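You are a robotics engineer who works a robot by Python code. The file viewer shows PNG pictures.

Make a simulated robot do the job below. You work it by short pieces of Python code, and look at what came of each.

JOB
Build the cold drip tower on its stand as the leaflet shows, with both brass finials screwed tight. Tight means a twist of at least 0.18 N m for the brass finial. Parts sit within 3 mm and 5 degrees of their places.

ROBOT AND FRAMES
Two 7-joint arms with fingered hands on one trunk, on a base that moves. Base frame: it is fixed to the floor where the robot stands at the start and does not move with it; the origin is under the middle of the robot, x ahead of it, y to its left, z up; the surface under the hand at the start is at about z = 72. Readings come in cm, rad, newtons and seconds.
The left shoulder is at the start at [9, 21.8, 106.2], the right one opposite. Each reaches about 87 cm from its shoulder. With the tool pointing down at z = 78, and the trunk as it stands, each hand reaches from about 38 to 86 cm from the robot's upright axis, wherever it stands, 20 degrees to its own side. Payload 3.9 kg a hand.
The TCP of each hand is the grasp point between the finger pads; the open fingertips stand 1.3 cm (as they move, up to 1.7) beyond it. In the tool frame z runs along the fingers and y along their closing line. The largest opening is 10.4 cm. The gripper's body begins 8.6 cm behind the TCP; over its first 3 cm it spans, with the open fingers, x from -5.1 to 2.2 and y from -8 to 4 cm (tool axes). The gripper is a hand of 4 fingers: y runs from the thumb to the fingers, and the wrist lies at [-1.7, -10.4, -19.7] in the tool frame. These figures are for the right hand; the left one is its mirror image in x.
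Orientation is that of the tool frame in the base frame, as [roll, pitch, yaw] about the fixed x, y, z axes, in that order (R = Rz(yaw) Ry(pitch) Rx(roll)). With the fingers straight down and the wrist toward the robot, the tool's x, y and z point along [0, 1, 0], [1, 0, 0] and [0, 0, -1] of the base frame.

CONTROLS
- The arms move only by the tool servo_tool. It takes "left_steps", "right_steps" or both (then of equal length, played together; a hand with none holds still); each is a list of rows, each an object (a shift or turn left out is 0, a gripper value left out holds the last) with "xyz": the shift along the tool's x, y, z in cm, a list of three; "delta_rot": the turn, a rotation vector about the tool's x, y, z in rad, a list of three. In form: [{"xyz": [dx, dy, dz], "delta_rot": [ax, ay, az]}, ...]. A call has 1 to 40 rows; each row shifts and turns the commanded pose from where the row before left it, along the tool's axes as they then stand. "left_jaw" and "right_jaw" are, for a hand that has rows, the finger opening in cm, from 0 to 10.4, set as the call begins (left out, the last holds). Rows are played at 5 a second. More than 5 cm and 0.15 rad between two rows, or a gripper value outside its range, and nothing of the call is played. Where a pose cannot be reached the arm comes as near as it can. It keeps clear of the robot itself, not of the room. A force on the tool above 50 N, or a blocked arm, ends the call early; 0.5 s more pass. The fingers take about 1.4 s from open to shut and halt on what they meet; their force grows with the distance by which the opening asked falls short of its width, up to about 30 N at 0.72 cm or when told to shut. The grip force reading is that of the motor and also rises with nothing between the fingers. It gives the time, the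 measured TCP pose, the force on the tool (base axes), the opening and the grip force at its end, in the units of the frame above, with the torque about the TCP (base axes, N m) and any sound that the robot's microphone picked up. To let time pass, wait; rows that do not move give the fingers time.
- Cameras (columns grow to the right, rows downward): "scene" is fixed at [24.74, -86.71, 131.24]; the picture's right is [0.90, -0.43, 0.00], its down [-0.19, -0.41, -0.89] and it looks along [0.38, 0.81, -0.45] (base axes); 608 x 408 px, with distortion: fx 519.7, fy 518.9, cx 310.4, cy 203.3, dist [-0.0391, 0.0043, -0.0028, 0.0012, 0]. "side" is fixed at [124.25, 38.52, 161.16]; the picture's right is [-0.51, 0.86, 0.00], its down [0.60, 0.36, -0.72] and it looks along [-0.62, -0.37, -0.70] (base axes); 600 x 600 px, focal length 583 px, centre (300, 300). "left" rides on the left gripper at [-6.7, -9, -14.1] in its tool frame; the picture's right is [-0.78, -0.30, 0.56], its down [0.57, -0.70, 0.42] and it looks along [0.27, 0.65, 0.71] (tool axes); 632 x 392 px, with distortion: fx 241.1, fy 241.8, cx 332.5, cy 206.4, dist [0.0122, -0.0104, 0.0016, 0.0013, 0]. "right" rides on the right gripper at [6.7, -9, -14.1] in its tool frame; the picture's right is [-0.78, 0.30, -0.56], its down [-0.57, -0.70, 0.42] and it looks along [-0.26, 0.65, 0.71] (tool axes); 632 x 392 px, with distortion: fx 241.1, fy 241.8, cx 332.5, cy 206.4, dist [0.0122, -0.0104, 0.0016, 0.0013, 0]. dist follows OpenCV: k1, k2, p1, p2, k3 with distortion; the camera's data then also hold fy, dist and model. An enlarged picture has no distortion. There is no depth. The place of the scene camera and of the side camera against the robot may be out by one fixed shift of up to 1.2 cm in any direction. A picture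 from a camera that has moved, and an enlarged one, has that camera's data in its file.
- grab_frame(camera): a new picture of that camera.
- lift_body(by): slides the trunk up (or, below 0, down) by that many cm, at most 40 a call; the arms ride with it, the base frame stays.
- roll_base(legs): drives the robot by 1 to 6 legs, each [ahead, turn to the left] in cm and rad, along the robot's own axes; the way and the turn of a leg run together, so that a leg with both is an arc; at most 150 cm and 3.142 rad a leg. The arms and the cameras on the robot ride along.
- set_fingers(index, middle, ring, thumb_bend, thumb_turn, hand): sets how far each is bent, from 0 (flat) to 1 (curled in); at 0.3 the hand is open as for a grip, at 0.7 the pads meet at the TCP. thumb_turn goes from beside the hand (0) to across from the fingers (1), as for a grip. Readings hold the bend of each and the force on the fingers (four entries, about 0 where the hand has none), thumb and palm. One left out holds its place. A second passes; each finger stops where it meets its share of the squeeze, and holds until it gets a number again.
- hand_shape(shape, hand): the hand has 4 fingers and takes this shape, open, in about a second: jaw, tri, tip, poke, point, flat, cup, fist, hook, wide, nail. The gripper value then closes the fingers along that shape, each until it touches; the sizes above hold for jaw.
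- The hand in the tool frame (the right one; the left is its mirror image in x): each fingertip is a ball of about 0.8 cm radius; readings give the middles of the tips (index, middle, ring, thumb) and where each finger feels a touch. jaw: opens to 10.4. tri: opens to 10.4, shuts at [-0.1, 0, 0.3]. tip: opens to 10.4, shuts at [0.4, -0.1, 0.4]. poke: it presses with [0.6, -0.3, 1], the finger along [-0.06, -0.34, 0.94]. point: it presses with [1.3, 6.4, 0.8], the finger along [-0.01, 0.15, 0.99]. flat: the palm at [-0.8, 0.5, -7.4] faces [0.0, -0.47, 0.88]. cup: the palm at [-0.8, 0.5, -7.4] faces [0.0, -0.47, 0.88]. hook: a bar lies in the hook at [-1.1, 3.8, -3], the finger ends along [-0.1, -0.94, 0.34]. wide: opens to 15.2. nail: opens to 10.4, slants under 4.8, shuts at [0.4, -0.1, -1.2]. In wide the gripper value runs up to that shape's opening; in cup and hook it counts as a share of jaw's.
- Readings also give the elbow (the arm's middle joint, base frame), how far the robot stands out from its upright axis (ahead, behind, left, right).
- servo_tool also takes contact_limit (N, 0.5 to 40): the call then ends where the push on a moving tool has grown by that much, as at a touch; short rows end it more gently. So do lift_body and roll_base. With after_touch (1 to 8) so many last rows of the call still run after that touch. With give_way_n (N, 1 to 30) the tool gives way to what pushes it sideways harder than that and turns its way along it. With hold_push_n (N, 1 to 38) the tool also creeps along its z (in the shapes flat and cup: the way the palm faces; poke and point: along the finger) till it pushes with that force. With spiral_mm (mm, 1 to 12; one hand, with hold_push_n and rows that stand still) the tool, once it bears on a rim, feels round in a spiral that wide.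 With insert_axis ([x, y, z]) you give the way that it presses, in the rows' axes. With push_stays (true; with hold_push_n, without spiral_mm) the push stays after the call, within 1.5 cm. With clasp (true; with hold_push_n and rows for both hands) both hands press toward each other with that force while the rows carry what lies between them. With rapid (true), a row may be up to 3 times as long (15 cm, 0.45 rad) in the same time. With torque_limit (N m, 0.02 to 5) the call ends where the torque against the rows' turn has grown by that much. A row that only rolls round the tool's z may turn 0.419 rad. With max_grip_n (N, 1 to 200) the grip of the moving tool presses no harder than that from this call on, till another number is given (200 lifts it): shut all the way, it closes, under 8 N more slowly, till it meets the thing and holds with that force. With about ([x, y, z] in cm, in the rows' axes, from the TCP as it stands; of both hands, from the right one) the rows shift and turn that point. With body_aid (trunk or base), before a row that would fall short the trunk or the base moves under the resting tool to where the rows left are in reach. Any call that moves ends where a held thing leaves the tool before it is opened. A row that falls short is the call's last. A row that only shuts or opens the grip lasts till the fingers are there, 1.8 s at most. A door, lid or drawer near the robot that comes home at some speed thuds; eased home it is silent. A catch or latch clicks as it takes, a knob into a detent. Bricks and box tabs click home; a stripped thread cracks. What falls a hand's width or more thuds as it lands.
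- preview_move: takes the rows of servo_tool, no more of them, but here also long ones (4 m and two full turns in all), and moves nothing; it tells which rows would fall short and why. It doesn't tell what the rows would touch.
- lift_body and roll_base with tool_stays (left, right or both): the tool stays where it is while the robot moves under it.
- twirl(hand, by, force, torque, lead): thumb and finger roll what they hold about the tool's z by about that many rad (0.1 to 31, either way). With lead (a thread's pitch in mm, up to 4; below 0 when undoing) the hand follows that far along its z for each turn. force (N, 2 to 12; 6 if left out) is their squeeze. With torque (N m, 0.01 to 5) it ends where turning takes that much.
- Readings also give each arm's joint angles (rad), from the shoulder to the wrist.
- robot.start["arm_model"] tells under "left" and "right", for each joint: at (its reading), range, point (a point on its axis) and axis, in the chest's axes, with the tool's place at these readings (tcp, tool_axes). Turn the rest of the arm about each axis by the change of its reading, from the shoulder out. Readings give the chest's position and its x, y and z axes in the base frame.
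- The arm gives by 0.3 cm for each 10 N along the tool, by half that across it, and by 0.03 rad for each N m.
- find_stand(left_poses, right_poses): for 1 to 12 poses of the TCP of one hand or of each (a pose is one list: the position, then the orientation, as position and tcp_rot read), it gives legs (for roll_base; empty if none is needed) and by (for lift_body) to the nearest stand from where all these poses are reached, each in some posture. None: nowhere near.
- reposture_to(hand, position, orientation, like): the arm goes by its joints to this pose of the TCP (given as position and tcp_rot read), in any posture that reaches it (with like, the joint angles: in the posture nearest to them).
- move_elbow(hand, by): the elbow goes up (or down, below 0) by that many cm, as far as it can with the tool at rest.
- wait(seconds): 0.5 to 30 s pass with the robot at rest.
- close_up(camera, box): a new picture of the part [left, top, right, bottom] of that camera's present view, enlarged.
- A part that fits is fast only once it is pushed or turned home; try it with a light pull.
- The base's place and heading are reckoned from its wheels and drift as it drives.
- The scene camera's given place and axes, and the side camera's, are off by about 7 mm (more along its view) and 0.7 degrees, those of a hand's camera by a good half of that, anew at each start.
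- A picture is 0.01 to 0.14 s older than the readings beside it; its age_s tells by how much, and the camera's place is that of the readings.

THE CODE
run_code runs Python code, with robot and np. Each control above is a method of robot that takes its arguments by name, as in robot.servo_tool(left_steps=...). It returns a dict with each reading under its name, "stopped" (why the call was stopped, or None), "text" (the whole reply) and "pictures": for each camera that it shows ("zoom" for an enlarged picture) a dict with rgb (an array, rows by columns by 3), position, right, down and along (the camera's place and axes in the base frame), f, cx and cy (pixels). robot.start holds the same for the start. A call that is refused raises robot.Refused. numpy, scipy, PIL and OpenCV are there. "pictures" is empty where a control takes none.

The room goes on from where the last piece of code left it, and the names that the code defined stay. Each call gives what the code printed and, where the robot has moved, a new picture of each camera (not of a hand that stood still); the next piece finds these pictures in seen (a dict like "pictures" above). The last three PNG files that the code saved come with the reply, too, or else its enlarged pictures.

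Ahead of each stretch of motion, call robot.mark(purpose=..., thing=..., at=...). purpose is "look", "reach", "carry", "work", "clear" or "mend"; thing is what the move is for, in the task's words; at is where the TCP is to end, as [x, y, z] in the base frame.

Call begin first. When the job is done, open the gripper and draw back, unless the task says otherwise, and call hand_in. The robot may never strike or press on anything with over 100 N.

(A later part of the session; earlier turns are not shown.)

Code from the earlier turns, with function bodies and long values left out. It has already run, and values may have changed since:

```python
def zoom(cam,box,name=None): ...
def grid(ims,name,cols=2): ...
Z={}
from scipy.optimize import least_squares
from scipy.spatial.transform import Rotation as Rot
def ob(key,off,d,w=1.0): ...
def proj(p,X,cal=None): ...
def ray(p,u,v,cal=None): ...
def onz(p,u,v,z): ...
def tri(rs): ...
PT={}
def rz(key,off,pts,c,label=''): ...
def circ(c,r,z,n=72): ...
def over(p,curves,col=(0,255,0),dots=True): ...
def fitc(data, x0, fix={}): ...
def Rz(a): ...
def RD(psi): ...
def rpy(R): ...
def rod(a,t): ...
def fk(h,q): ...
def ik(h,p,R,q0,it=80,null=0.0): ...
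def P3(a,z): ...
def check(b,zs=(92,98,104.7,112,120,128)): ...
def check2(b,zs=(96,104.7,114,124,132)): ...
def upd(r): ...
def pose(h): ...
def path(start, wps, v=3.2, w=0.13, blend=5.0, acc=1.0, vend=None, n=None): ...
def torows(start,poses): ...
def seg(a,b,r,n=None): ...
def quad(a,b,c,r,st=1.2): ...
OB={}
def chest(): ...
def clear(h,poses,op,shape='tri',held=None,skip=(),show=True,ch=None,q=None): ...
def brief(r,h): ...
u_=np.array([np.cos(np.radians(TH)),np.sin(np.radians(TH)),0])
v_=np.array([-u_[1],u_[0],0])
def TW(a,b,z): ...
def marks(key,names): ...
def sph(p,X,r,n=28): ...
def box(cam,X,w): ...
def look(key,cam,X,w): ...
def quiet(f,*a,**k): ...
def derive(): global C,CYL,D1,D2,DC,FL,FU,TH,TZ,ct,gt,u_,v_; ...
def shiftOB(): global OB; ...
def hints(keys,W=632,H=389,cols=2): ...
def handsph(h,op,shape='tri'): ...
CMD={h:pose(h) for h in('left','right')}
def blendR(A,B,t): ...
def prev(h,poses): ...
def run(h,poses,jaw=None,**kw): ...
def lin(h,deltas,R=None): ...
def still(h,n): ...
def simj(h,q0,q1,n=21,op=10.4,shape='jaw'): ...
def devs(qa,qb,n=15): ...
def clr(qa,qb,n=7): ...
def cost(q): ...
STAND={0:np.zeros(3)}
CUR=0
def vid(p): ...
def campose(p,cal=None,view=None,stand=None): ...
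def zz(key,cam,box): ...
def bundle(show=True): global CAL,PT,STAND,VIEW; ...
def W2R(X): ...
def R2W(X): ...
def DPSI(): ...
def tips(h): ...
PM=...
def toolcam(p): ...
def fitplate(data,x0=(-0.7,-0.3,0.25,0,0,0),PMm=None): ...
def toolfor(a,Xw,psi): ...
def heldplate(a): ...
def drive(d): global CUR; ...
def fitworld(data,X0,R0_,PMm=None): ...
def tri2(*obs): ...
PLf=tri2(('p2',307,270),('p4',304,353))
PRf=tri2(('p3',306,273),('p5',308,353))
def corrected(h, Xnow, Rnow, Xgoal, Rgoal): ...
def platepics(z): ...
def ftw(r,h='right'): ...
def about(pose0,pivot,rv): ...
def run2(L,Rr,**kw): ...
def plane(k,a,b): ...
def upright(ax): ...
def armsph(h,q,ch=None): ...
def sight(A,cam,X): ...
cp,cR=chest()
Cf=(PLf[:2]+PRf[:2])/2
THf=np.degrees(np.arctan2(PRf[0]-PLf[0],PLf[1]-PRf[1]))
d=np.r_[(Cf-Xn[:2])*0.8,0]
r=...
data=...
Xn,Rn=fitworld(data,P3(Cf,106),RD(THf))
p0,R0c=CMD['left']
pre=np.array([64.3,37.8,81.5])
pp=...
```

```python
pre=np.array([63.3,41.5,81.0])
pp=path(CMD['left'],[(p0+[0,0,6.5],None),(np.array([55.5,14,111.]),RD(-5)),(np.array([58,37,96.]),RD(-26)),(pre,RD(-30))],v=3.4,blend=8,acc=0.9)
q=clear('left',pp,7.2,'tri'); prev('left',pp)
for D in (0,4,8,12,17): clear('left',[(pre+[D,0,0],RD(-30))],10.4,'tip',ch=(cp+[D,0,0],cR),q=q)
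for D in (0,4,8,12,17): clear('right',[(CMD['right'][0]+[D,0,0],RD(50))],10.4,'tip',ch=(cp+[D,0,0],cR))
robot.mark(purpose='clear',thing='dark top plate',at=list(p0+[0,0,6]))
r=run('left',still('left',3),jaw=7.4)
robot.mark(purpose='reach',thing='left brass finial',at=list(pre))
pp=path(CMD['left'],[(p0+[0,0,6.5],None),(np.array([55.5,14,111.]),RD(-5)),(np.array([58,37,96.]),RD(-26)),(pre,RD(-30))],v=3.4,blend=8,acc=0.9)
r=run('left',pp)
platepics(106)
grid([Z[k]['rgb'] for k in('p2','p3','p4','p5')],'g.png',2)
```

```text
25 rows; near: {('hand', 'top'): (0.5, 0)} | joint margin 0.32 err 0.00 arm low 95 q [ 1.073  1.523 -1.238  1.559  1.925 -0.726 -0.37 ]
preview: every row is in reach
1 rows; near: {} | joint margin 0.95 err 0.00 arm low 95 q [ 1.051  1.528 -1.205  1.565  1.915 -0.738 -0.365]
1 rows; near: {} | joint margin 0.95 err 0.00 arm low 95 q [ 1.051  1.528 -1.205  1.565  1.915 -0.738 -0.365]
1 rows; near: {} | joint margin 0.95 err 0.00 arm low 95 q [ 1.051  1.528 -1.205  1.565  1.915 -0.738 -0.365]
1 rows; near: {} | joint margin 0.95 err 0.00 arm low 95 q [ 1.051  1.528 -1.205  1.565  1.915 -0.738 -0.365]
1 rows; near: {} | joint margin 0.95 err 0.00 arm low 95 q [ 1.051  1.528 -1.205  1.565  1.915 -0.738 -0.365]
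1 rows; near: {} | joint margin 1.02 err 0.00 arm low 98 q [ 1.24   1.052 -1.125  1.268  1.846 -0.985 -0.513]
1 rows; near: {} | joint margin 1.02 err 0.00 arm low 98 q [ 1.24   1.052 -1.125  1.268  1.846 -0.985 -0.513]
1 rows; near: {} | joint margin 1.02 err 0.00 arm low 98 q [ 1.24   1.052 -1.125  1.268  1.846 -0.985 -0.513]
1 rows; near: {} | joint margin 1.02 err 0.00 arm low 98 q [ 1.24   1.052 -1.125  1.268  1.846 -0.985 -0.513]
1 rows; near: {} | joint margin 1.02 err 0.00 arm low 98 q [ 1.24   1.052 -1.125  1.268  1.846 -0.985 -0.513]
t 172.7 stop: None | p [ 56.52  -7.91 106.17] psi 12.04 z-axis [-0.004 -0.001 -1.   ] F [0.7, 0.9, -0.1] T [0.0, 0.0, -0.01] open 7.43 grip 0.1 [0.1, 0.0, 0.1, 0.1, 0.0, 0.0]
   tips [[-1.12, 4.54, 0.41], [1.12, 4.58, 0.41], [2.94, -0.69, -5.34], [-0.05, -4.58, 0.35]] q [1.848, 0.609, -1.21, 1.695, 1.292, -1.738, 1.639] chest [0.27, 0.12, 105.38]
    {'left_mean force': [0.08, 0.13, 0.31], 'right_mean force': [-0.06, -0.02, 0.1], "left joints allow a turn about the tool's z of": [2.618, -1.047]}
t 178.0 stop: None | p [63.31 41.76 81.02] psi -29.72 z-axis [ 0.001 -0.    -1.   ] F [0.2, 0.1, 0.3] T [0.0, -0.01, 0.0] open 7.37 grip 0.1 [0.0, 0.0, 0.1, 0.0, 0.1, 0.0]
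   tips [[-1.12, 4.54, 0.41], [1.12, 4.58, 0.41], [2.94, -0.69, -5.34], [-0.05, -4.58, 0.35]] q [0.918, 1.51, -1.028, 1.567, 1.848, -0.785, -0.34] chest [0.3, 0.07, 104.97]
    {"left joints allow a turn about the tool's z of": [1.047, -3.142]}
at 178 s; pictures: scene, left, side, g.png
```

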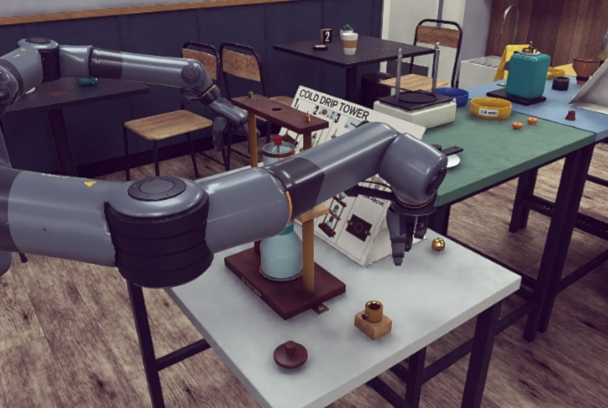

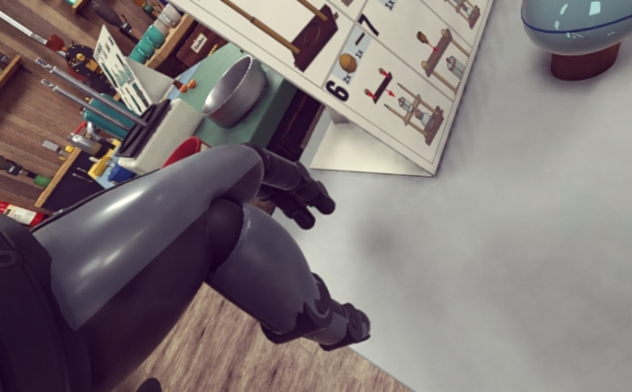

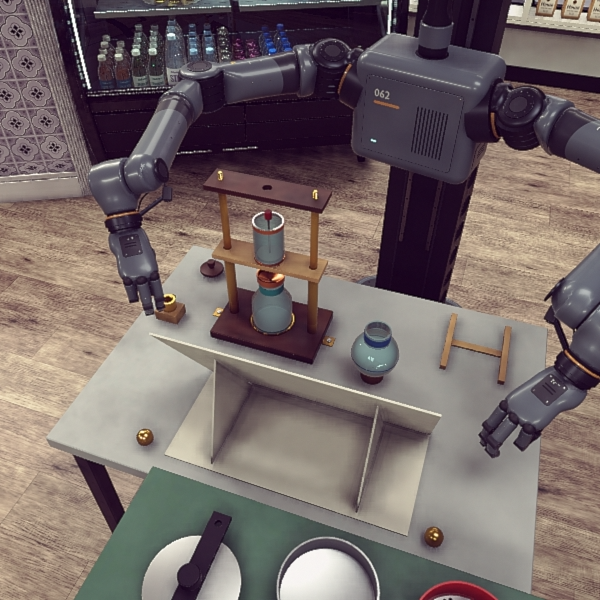

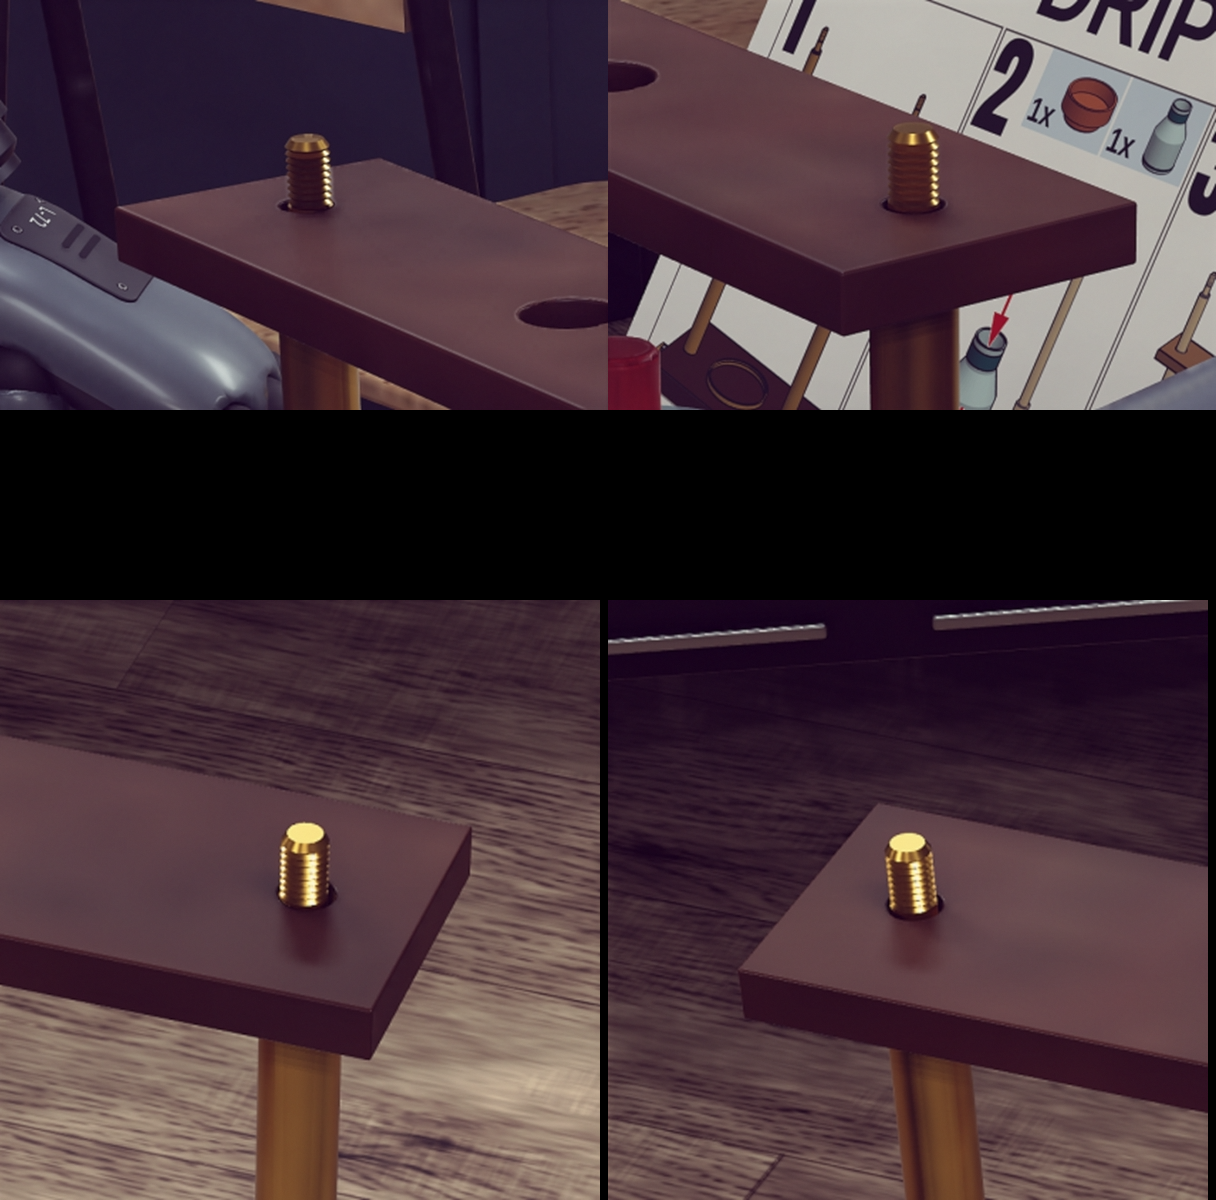

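```python
print('tips',tri2(('p2',308,138),('p4',306,832-600)),tri2(('p3',913-608,128),('p5',907-608,842-600)))
zz('v1','right',[150,290,270,392]); look('v2','scene',P3(PT['vt'],75.3),50); zz('l1','left',[320,0,500,160]); zz('l2','right',[190,0,360,170])
grid([Z[k]['rgb'] for k in('v1','v2','l1','l2')],'g.png',2)
```

```text
tips [ 54.574   0.486 107.323] [ 57.911 -16.211 107.332]
at 178 s; pictures: g.png
```

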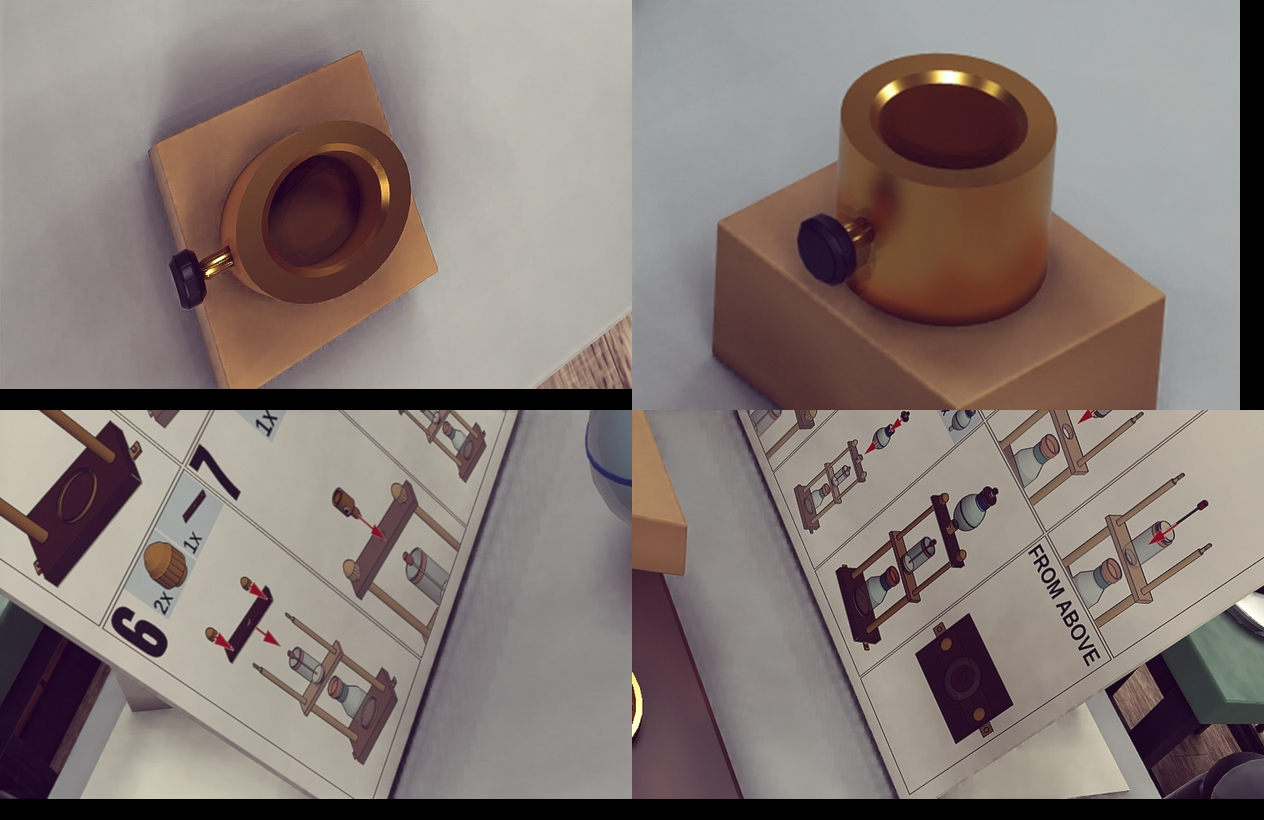

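```python
robot.mark(purpose='reach',thing='brass finials',at=[90.4,-12.2,73.4])
for h in('left','right'):
    r=upd(robot.hand_shape(shape='tip',hand=h)); brief(r,h)
r=drive(17); brief(r,'left')
print(STAND,CUR,CMD)
```

```text
t 178.9 stop: None | p [63.3  41.75 81.06] psi -29.72 z-axis [ 0.002  0.001 -1.   ] F [0.5, -0.2, 0.0] T [-0.01, -0.01, 0.04] open 9.66 grip 0.1 [0.0, 0.0, 0.0, 0.1, 0.0, 0.0]
   tips [[-1.22, 5.88, 0.36], [1.07, -0.4, -4.35], [2.94, -0.69, -5.34], [-0.1, -5.96, 0.13]] q [0.918, 1.511, -1.028, 1.569, 1.847, -0.784, -0.337] chest [0.3, 0.07, 104.97]
t 180.0 stop: None | p [ 71.05 -24.9   83.93] psi 50.09 z-axis [-0.001  0.005 -1.   ] F [-0.4, 0.3, -0.7] T [-0.03, 0.03, -0.01] open 9.61 grip 0.0 [0.0, 0.0, 0.1, 0.1, 0.1, 0.1]
   tips [[1.19, 5.75, 0.25], [-1.09, -0.39, -4.31], [-2.96, -0.67, -5.4], [0.03, -5.93, 0.13]] q [1.258, 1.058, -1.154, 1.264, 1.876, -0.976, -0.525] chest [0.3, 0.07, 104.97]
t 182.0 stop: None | p [ 88.23 -24.98  83.84] psi 50.32 z-axis [-0.002  0.005 -1.   ] F [0.3, -0.3, -0.3] T [0.01, -0.02, 0.0] open 10.37 grip 0.1 [0.0, 0.1, 0.0, 0.0, 0.1, 0.0]
   tips [[1.19, 5.75, 0.25], [-1.07, -0.33, -4.54], [-2.96, -0.67, -5.4], [-0.03, -6.04, 0.11]] q [1.258, 1.058, -1.154, 1.264, 1.876, -0.976, -0.525] chest [17.66, -0.04, 104.9]
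base [ 0.5   0.39 -0.01] [17.52, 0.29, -0.008]
t 182.0 stop: None | p [80.41 41.62 80.99] psi -29.67 z-axis [ 0.001 -0.    -1.   ] F [-0.1, -0.9, 0.3] T [0.0, -0.02, 0.01] open 9.73 grip 0.2 [0.1, 0.0, 0.1, 0.0, 0.0, 0.0]
   tips [[-1.22, 5.88, 0.36], [1.17, -0.44, -4.68], [2.94, -0.69, -5.34], [-0.1, -5.96, 0.13]] q [0.916, 1.511, -1.03, 1.571, 1.847, -0.78, -0.337] chest [17.66, -0.04, 104.9]
{0: array([0., 0., 0.]), 1: array([-0.037,  0.101,  0.001]), 2: array([-0.037,  0.101,  0.001]), 3: array([-0.037,  0.101,  0.001])} 3 {'left': (array([80.41, 41.62, 80.99]), array([[ 0.496,  0.868,  0.   ],
       [ 0.868, -0.496, -0.   ],
       [ 0.   ,  0.   , -1.   ]])), 'right': (array([ 88.23, -24.98,  83.84]), array([[-0.768,  0.64 , -0.001],
       [ 0.64 ,  0.768,  0.002],
       [ 0.002,  0.001, -1.   ]]))}
at 182 s; pictures: scene, right, left, side
```

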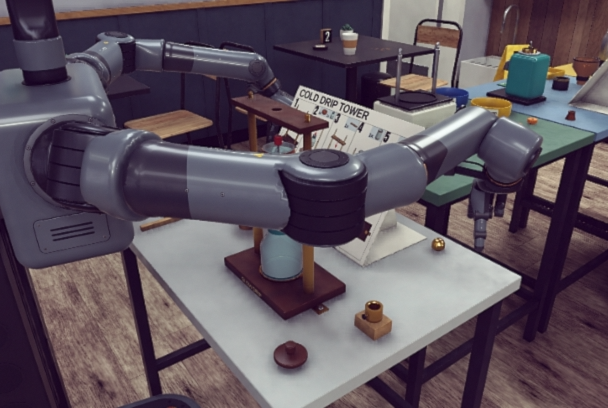

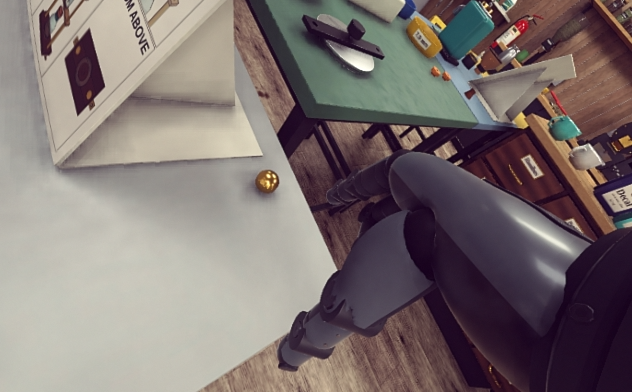

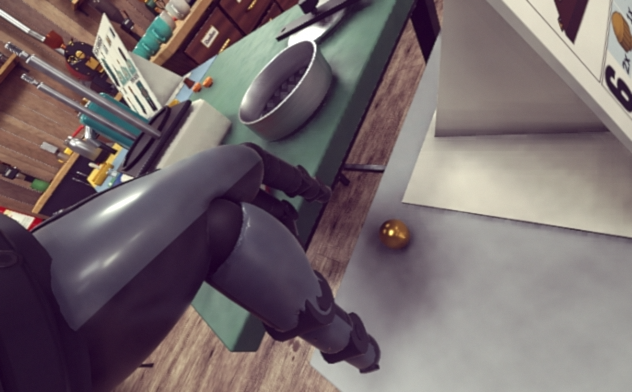

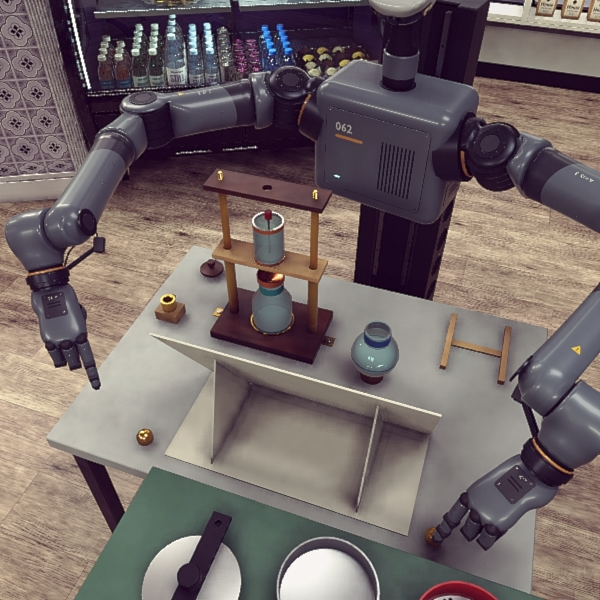

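```python
def finial(c,z0=72.02,R=np.eye(3)):
    c=np.array([c[0],c[1],z0])
    out=[]
    for r,z,n in((1.42,0.43,20),(1.42,1.48,20),(0.02,2.68,2)):
        out.append(c+circ([0,0],r,z,n)@R.T)
    return out
look('g1','right',PT['FR'],60); look('g2','left',PT['FL'],70); look('g3','scene',PT['FR'],30); look('g4','side',PT['FR'],36)
grid([over('g1',finial(PT['FR'])),over('g2',finial(PT['FL'])),over('g3',finial(PT['FR'])),over('f3',finial(PT['FL']))],'g.png',2)
```

```text
at 186 s; pictures: g.png
```

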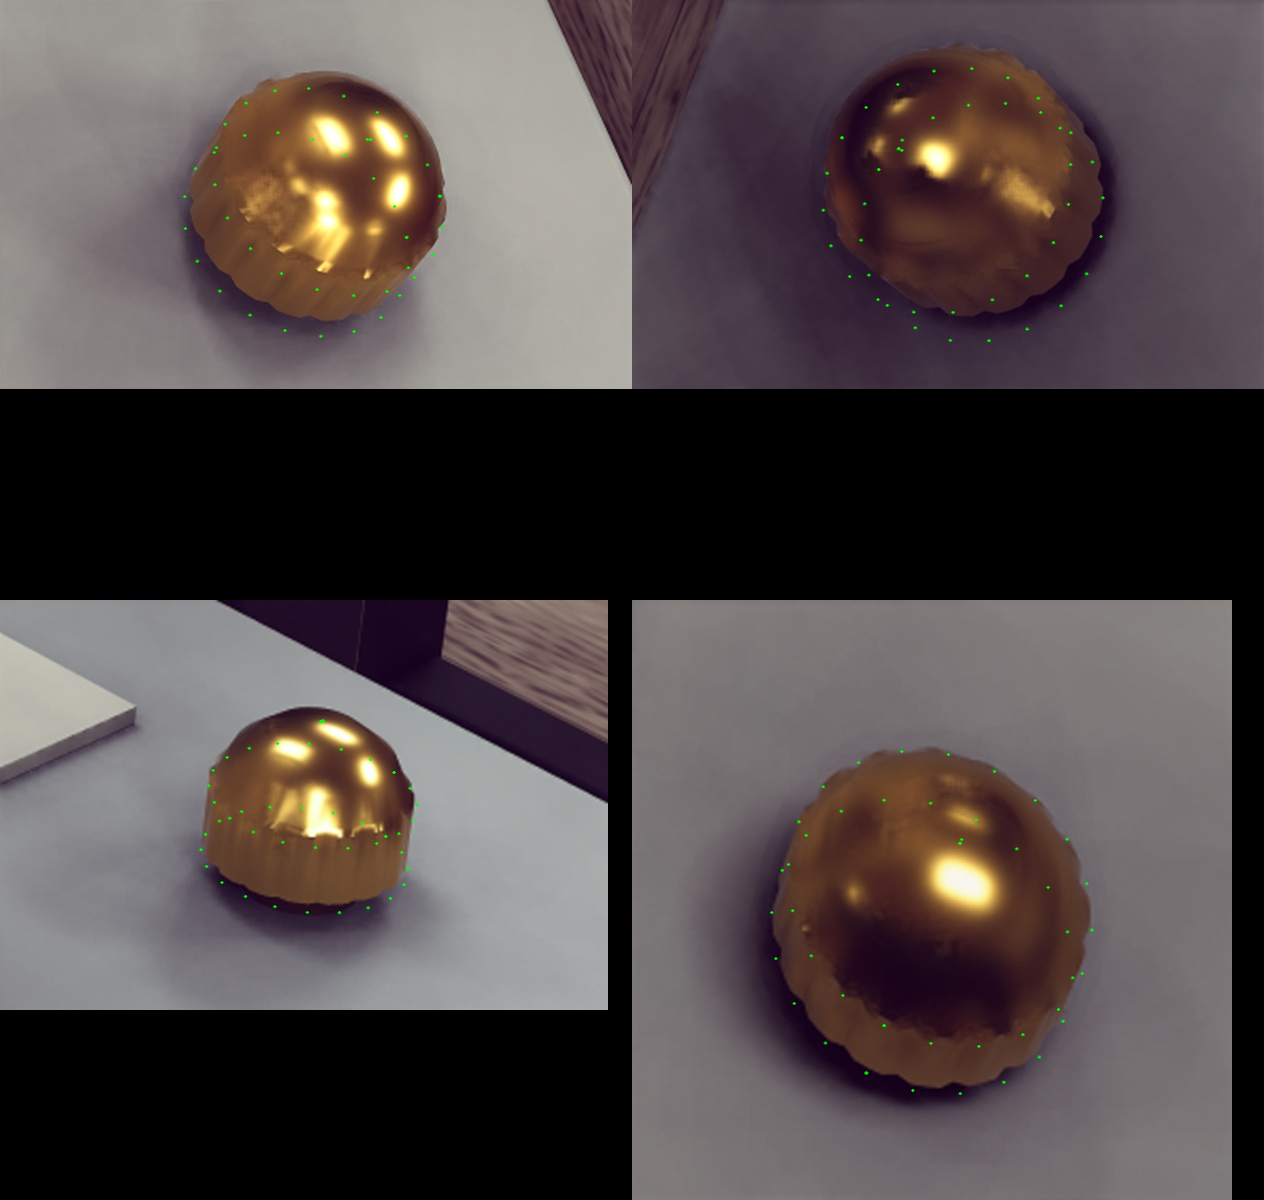

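```python
from scipy.spatial import ConvexHull
FM=np.vstack([circ([0,0],1.40,0.53,48),circ([0,0],1.40,1.58,48),circ([0,0],0.9,0.0,24)]+[circ([0,0],1.33*np.cos(a),1.55+1.17*np.sin(a),40) for a in np.linspace(0,1.55,14)])
def silres(uv,pts):
    H=ConvexHull(uv); return (np.array(pts)@H.equations[:,:2].T+H.equations[:,2]).max(1)
def fitfin(data,x0,free=(0,1),M=None,projf=None):
    M=FM if M is None else M
    x0=np.array(x0,float); free=list(free)
    def full(q): x=x0.copy(); x[free]=q; return x
    def res(q):
        x=full(q); P=M@Rot.from_rotvec([x[3],x[4],0]).as_matrix().T+x[:3]; r=[]
        for k,off,pts in data: r+=list(silres((projf or proj)(Z[k],P),np.array(pts,float)-off+.5))
        return r
    s=least_squares(res,x0[free],x_scale=[1 if i<3 else 0.5 for i in free],diff_step=None); x=full(s.x); print('base',x[:3],'tilt deg',np.degrees(x[3:]),'rms',np.sqrt(np.mean(s.fun**2)).round(2)); return x
d1=('g1',(0,0),[(190,195),(205,248),(255,297),(325,320),(378,303),(440,238),(446,200),(425,125),(385,87),(325,71),(250,93)])
d2=('g2',(632,0),[(826,160),(845,100),(900,54),(960,44),(1020,62),(1085,135),(1103,195),(1085,255),(1035,299),(970,316),(915,302),(838,230)])
d3=('g3',(0,600),[(206,800),(205,845),(230,882),(270,899),(322,905),(370,900),(405,875),(414,800),(390,752),(355,718),(310,707),(260,722),(225,755)])
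d4=('f3',(632,600),[(773,915),(790,985),(830,1045),(890,1078),(940,1087),(1000,1072),(1045,1035),(1083,965),(1090,915),(1065,835),(1010,778),(935,747),(870,755),(815,800),(783,865)])
a=fitfin([d1],[90.42,-12.19,72.02,0,0]); b=fitfin([d3],[90.42,-12.19,72.02,0,0]); c=fitfin([d2],[81.26,37.2,72.02,0,0]); d=fitfin([d4],[81.26,37.2,72.02,0,0])
fitfin([d1,d3],[90.42,-12.19,72.02,0,0],(0,1,2)); fitfin([d2,d4],[81.26,37.2,72.02,0,0],(0,1,2))
FRc=a[:2]; FLc=c[:2]
PIN={'right':np.array([0.43,-0.05,0.35]),'left':np.array([-0.43,-0.05,0.35])}
def pinch(h,X,psi):
    R=RD(psi-DPSI()); return W2R(X)-R@PIN[h],R
hr=pinch('right',P3(FRc,75.6),50); hl=pinch('left',P3(FLc,75.6),-30)
Rp=path(CMD['right'],[(hr[0]+[0,0,3.5],hr[1]),hr],v=2.5,acc=0.7); Lp=path(CMD['left'],[(hl[0]+[0,0,2.5],hl[1]),hl],n=len(Rp))
clear('right',Rp,6,'tip'); clear('left',Lp,6,'tip'); prev('right',Rp); prev('left',Lp)
```

```text
base [ 90.475 -12.06   72.02 ] tilt deg [0. 0.] rms 1.66
base [ 90.449 -12.161  72.02 ] tilt deg [0. 0.] rms 5.7
base [81.336 36.977 72.02 ] tilt deg [0. 0.] rms 1.56
base [81.28  37.187 72.02 ] tilt deg [0. 0.] rms 2.16
base [ 90.554 -12.003  71.9  ] tilt deg [0. 0.] rms 4.4
base [81.31  37.124 72.092] tilt deg [0. 0.] rms 7.29
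11 rows; near: {('hand', 'sheet'): (2.7, 10)} | joint margin 1.02 err 0.00 arm low 90 q [ 1.163  0.686 -1.061  1.108  1.534 -0.904 -0.353]
11 rows; near: {('hand', 'leaflet'): (3.3, 10), ('hand', 'sheet'): (2.6, 10)} | joint margin 0.91 err 0.00 arm low 90 q [ 0.788  1.361 -0.932  1.578  1.622 -0.748 -0.205]
preview: every row is in reach
preview: every row is in reach
at 188 s; pictures: scene, side
```

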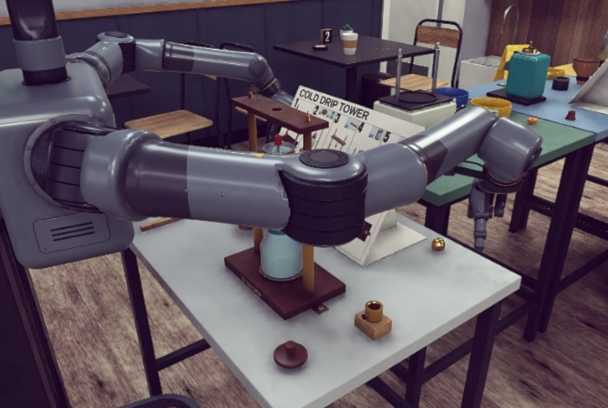

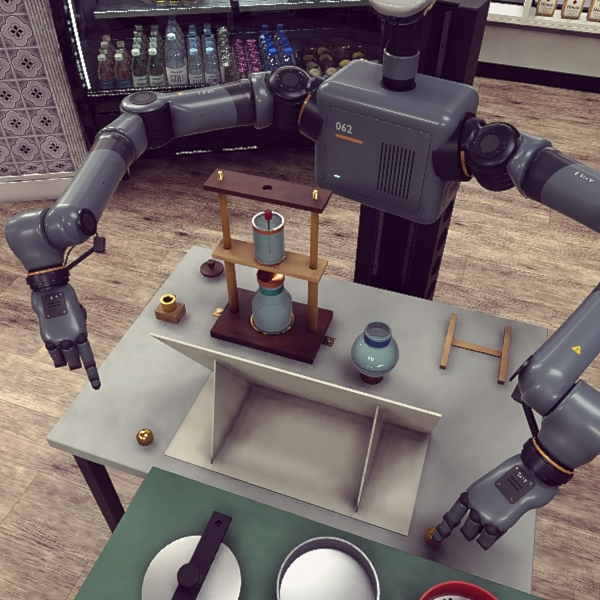

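```python
FRc=np.array([90.46,-12.10]); FLc=np.array([81.31,37.08])
hr=pinch('right',P3(FRc,74.9),50); hl=pinch('left',P3(FLc,74.9),-30)
Rp=path(CMD['right'],[(hr[0]+[0,0,4.2],hr[1]),hr],v=2.5,acc=0.6,blend=3.5); Lp=path(CMD['left'],[(hl[0]+[0,0,3],hl[1]),hl],n=len(Rp),blend=2.5)
robot.mark(purpose='reach',thing='brass finials',at=list(hr[0]-[0,0,1.8]))
r=run2(Lp,Rp,left_jaw=4.2,right_jaw=4.2)
print(tips('right')[[0,3]],tips('left')[[0,3]])
look('g1','right',P3(FRc,74),90); look('g2','left',P3(FLc,74),90); look('g3','scene',P3(FRc,74),50); look('g4','side',P3(FRc,74),60); look('g5','side',P3(FLc,74),60)
def tipc(k,h): return [sph(k,t,0.8,16) for t in tips(h)[[0,3]]]
grid([over('g1',tipc('g1','right')),over('g2',tipc('g2','left')),over('g3',tipc('g3','right'))],'g.png',2); grid([over('g4',tipc('g4','right')),over('g5',tipc('g5','left'))],'g2.png',2)
```

```text
t 191.7 stop: None | p [81.6  37.4  75.23] psi -30.07 z-axis [ 0.003  0.003 -1.   ] F [-0.7, -0.1, -0.2] T [-0.02, 0.0, 0.0] open 4.32 grip 0.2 [0.0, 0.0, 0.0, 0.1, 0.0, 0.0]
   tips [[-0.92, 2.68, 0.43], [1.17, -0.44, -4.68], [2.94, -0.69, -5.34], [-0.02, -2.95, 0.22]] q [0.883, 1.388, -1.087, 1.576, 1.681, -0.677, -0.216] chest [17.53, 0.04, 104.91]
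    {"left joints allow a turn about the tool's z of": [1.047, -2.967], "right joints allow a turn about the tool's z of": [2.094, -0.349]}
F(u,v,z) [-0.71  0.04 -0.2 ] T(u,v,z) [-0.02   0.004  0.   ]
t 191.7 stop: None | p [ 90.87 -12.39  75.48] psi 50.32 z-axis [-0.001  0.005 -1.   ] F [0.1, -0.1, -0.3] T [0.01, 0.0, 0.01] open 4.22 grip 0.0 [0.0, 0.1, 0.1, 0.0, 0.0, 0.1]
   tips [[0.86, 2.81, 0.4], [-1.07, -0.45, -4.52], [-2.96, -0.67, -5.4], [0.0, -3.01, 0.31]] q [1.253, 0.717, -1.248, 1.093, 1.705, -0.81, -0.382] chest [17.53, 0.04, 104.91]
    {"left joints allow a turn about the tool's z of": [1.047, -2.967], "right joints allow a turn about the tool's z of": [2.094, -0.349]}
F(u,v,z) [ 0.08 -0.12 -0.3 ] T(u,v,z) [ 0.01  -0.002  0.01 ]
[[ 91.967  -9.528  75.091]
 [ 88.92  -14.56   75.162]] [[83.365 35.4   74.801]
 [78.938 38.993 75.005]]
at 192 s; pictures: scene, right, left, side, g.png, g2.png
```

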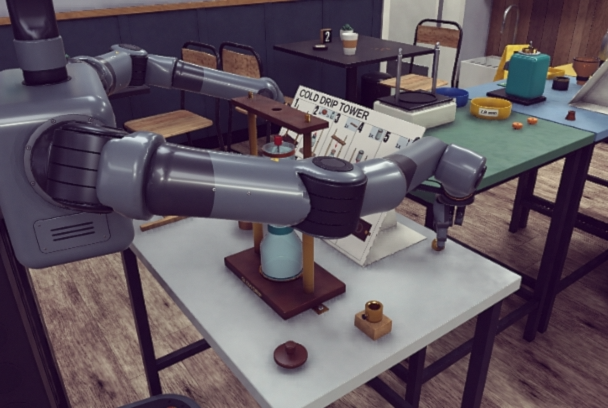

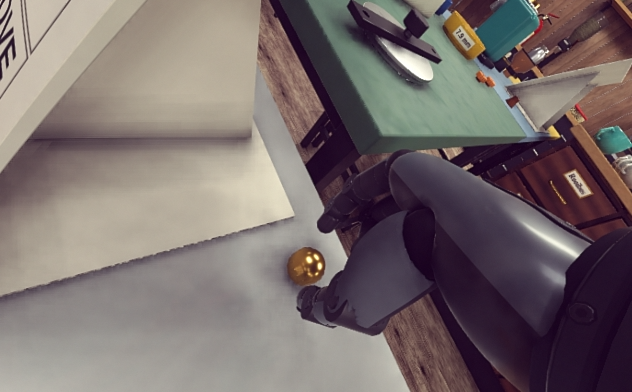

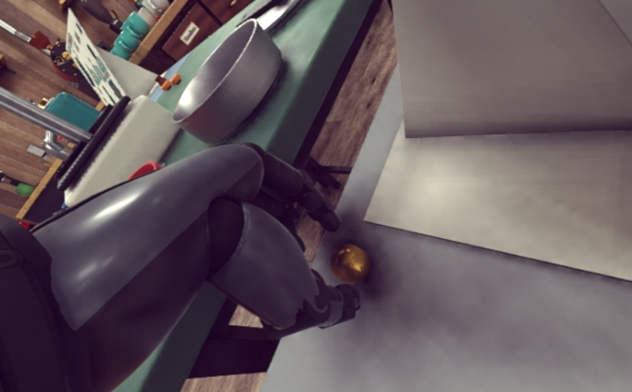

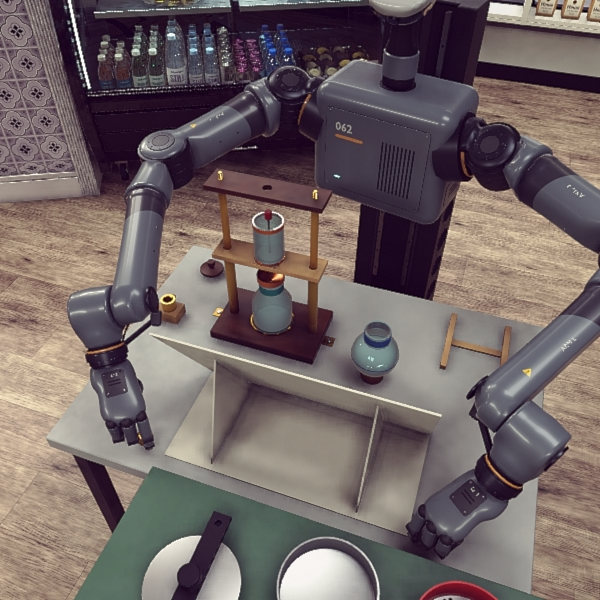

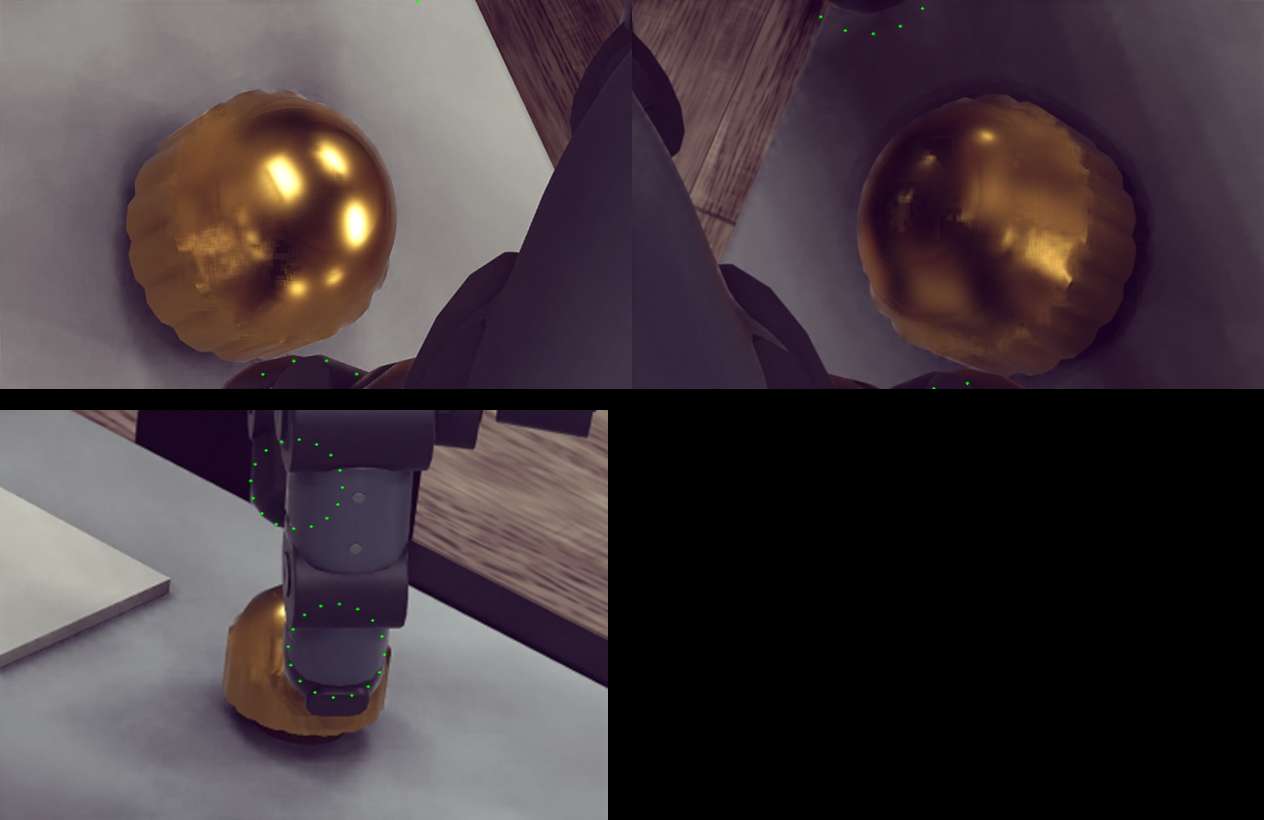

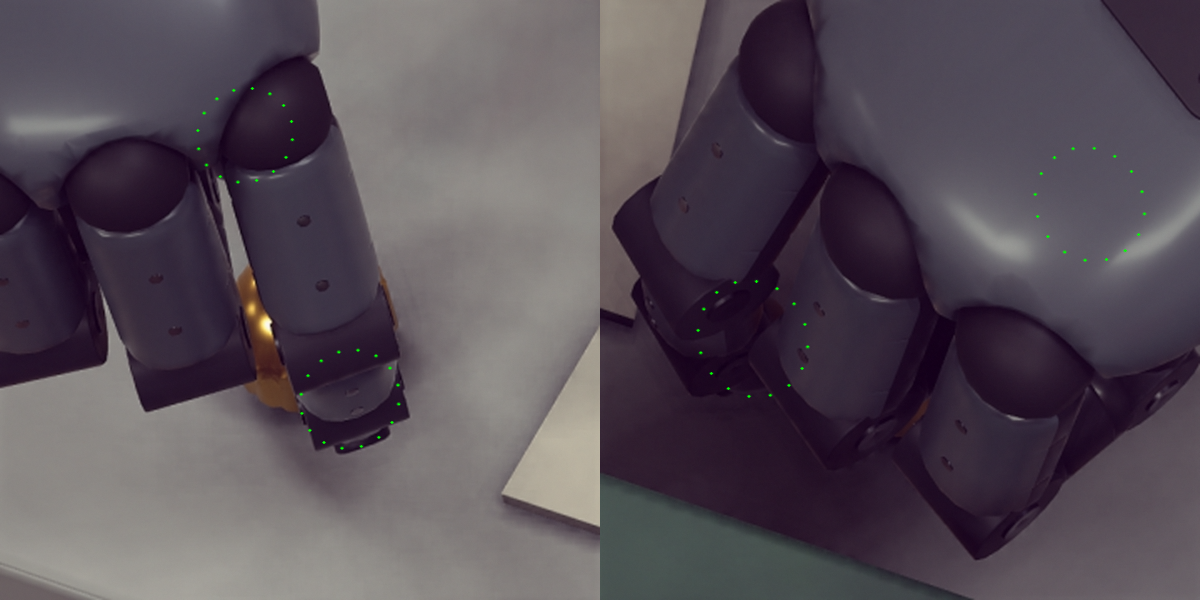

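```python
d1=('g1',(0,0),[(126,220),(133,268),(160,321),(200,350),(240,361),(340,328),(375,295),(396,215),(375,145),(330,106),(270,89),(225,98),(140,165)])
d2=('g2',(632,0),[(858,225),(875,160),(925,112),(1000,94),(1040,104),(1120,170),(1136,225),(1127,285),(1095,338),(1030,375),(895,335),(870,295)])
a=fitfin([d1],[90.42,-12.19,72.02,0,0]); c=fitfin([d2],[81.26,37.2,72.02,0,0])
a3=fitfin([d1],[90.42,-12.19,72.02,0,0],(0,1,2)); c3=fitfin([d2],[81.26,37.2,72.02,0,0],(0,1,2))
print(tips('right')[[0,3]].mean(0),tips('left')[[0,3]].mean(0))
```

```text
base [ 90.246 -12.138  72.02 ] tilt deg [0. 0.] rms 1.49
base [81.213 37.194 72.02 ] tilt deg [0. 0.] rms 2.36
base [ 90.316 -12.122  71.899] tilt deg [0. 0.] rms 1.12
base [81.197 37.192 72.044] tilt deg [0. 0.] rms 2.36
[ 90.444 -12.044  75.126] [81.151 37.196 74.903]
at 192 s; pictures: none, as the robot has not moved
```

```python
tr=pose('right')[0]+(np.array([90.30,-12.13,73.05])-tips('right')[[0,3]].mean(0))
tl=pose('left')[0]+(np.array([81.20,37.19,73.10])-tips('left')[[0,3]].mean(0))
print(tr,CMD['right'][0],tl,CMD['left'][0])
Rp=path(CMD['right'],[(tr,RD(50.2))],n=4,acc=0.4); Lp=path(CMD['left'],[(tl,RD(-30))],n=4,acc=0.4)
r=run2(Lp,Rp,contact_limit=4)
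print(tips('right')[[0,3]],tips('right')[[0,3]].mean(0),tips('left')[[0,3]],tips('left')[[0,3]].mean(0))
look('g1','right',P3(FRc,73.3),120); look('g2','left',P3(FLc,73.3),120); look('g3','scene',P3(FRc,73.5),50); look('g4','side',P3(FRc,73.5),60)
grid([over('g1',tipc('g1','right')),over('g2',tipc('g2','left')),over('g3',tipc('g3','right'))],'g.png',2)
```

```text
[ 90.726 -12.476  73.404] [ 90.858 -12.457  75.319] [81.649 37.394 73.427] [81.646 37.325 75.244]
t 193.0 stop: None | p [81.72 37.39 73.42] psi -30.07 z-axis [ 0.003  0.003 -1.   ] F [-0.5, 0.9, -0.2] T [-0.02, 0.01, -0.02] open 4.32 grip 0.2 [0.0, 0.0, 0.0, 0.0, 0.0, 0.0]
   tips [[-0.92, 2.68, 0.43], [1.17, -0.44, -4.68], [2.94, -0.69, -5.34], [-0.02, -2.95, 0.22]] q [0.864, 1.354, -1.093, 1.543, 1.672, -0.656, -0.234] chest [17.52, 0.04, 104.91]
    {"left joints allow a turn about the tool's z of": [1.047, -2.967], "right joints allow a turn about the tool's z of": [2.094, -0.349]}
F(u,v,z) [-0.31  0.98 -0.2 ] T(u,v,z) [-0.018  0.014 -0.02 ]
t 193.0 stop: None | p [ 90.78 -12.59  73.55] psi 50.32 z-axis [-0.001  0.005 -1.   ] F [-0.2, -0.3, -0.7] T [0.03, -0.02, -0.01] open 4.22 grip 0.1 [0.1, 0.1, 0.0, 0.1, 0.0, 0.1]
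   tips [[0.86, 2.81, 0.4], [-1.07, -0.45, -4.52], [-2.96, -0.67, -5.4], [0.0, -3.01, 0.31]] q [1.225, 0.693, -1.244, 1.065, 1.698, -0.789, -0.405] chest [17.52, 0.04, 104.91]
    {"left joints allow a turn about the tool's z of": [1.047, -2.967], "right joints allow a turn about the tool's z of": [2.094, -0.349]}
F(u,v,z) [-0.25 -0.26 -0.7 ] T(u,v,z) [ 0.026 -0.025 -0.01 ]
[[ 91.878  -9.728  73.161]
 [ 88.83  -14.76   73.232]] [ 90.354 -12.244  73.196] [[83.485 35.39  72.991]
 [79.058 38.983 73.195]] [81.271 37.186 73.093]
at 193 s; pictures: scene, right, left, side, g.png
```

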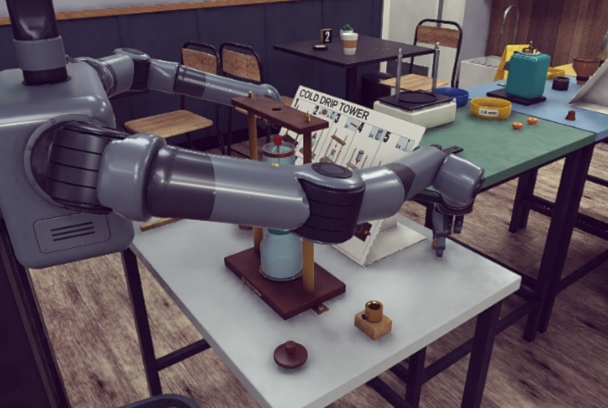

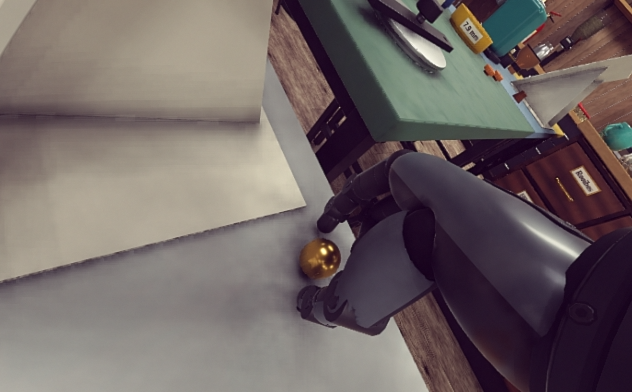

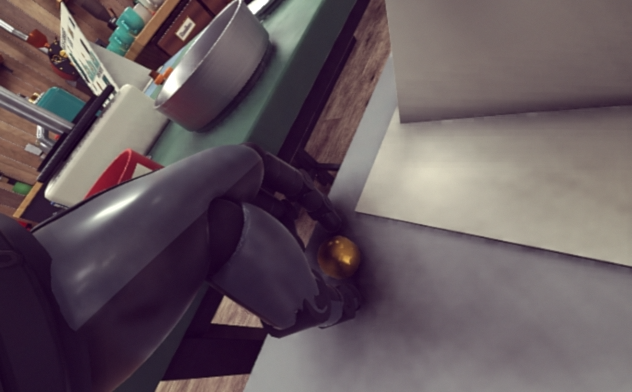

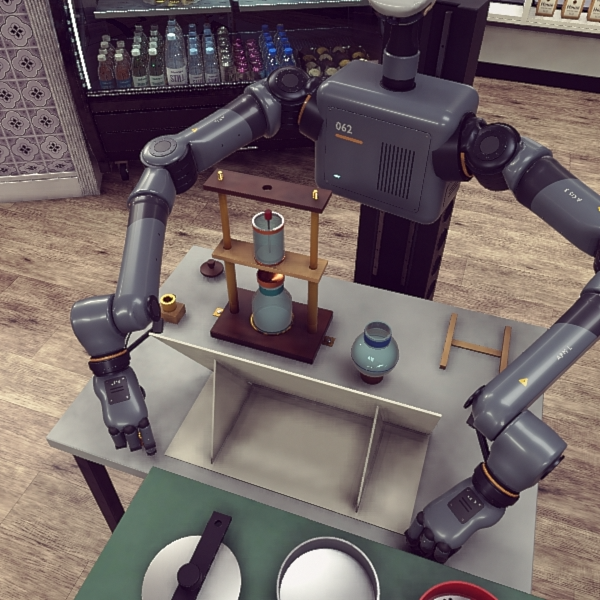

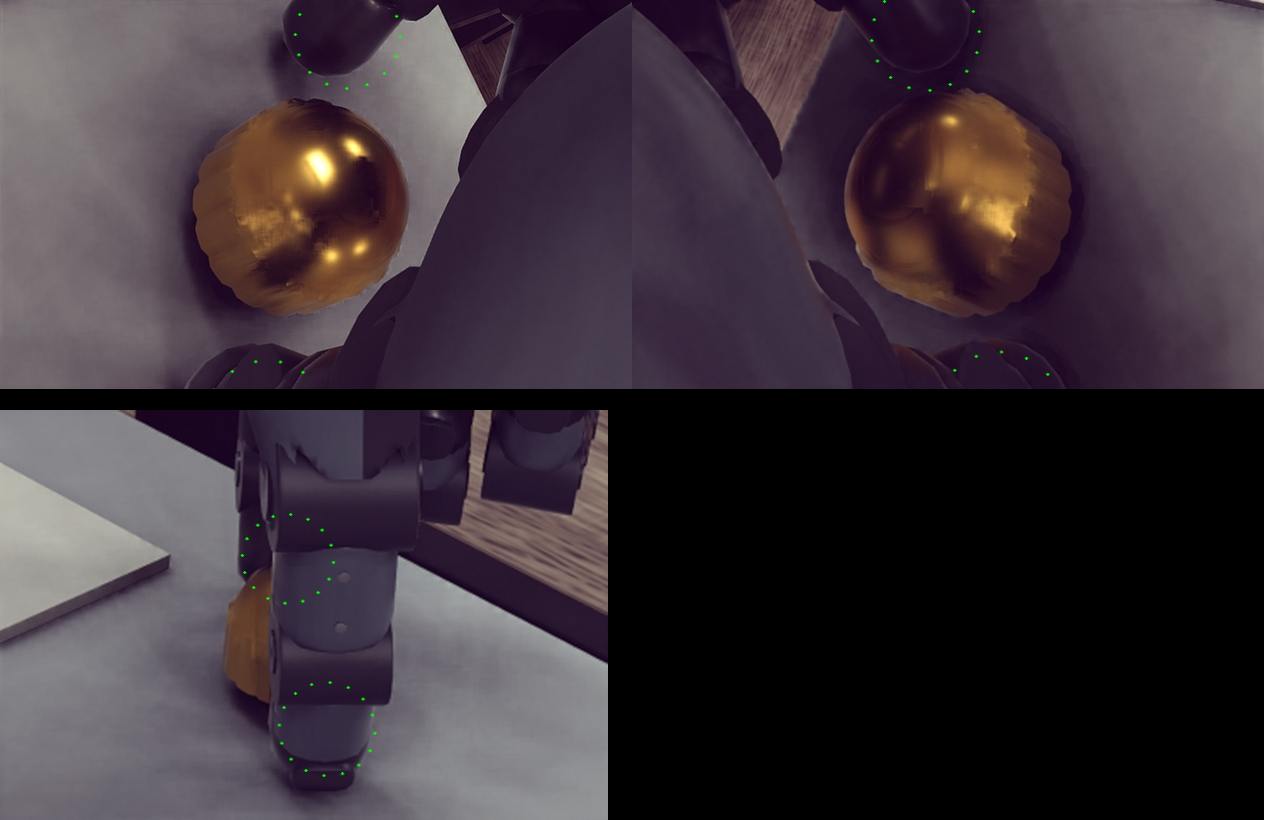

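```python
def projt(p,P):
    o,R=toolcam(p); q=(np.atleast_2d(P)-o)@R; return q[:,:2]/q[:,2:]*p['f']+[p['cx'],p['cy']]
FMt=FM*[1,1,-1]+[0,0,1.05]   # origin at the middle of the knurl, tool axes
d1=('g1',(0,0),[(193,205),(200,245),(230,290),(275,316),(305,314),(365,290),(398,255),(409,200),(392,143),(355,112),(305,99),(268,105),(205,155)])
d2=('g2',(632,0),[(845,200),(862,140),(905,103),(968,89),(1000,100),(1060,155),(1072,195),(1062,250),(1030,295),(975,317),(880,283),(856,250)])
a=fitfin([d1],[0.4,0,0.4,0,0],(0,1,2),FMt,projt); c=fitfin([d2],[-0.4,0,0.4,0,0],(0,1,2),FMt,projt)
fitfin([d1],[90.42,-12.19,72.02,0,0],(0,1,2)); fitfin([d2],[81.26,37.2,72.02,0,0],(0,1,2))
```

```text
base [ 0.343 -0.08   0.468] tilt deg [0. 0.] rms 1.36
base [-0.426 -0.157  0.376] tilt deg [0. 0.] rms 1.43
base [ 90.378 -12.099  71.867] tilt deg [0. 0.] rms 1.35
base [81.238 37.099 72.09 ] tilt deg [0. 0.] rms 1.4
at 193 s; pictures: none, as the robot has not moved
```

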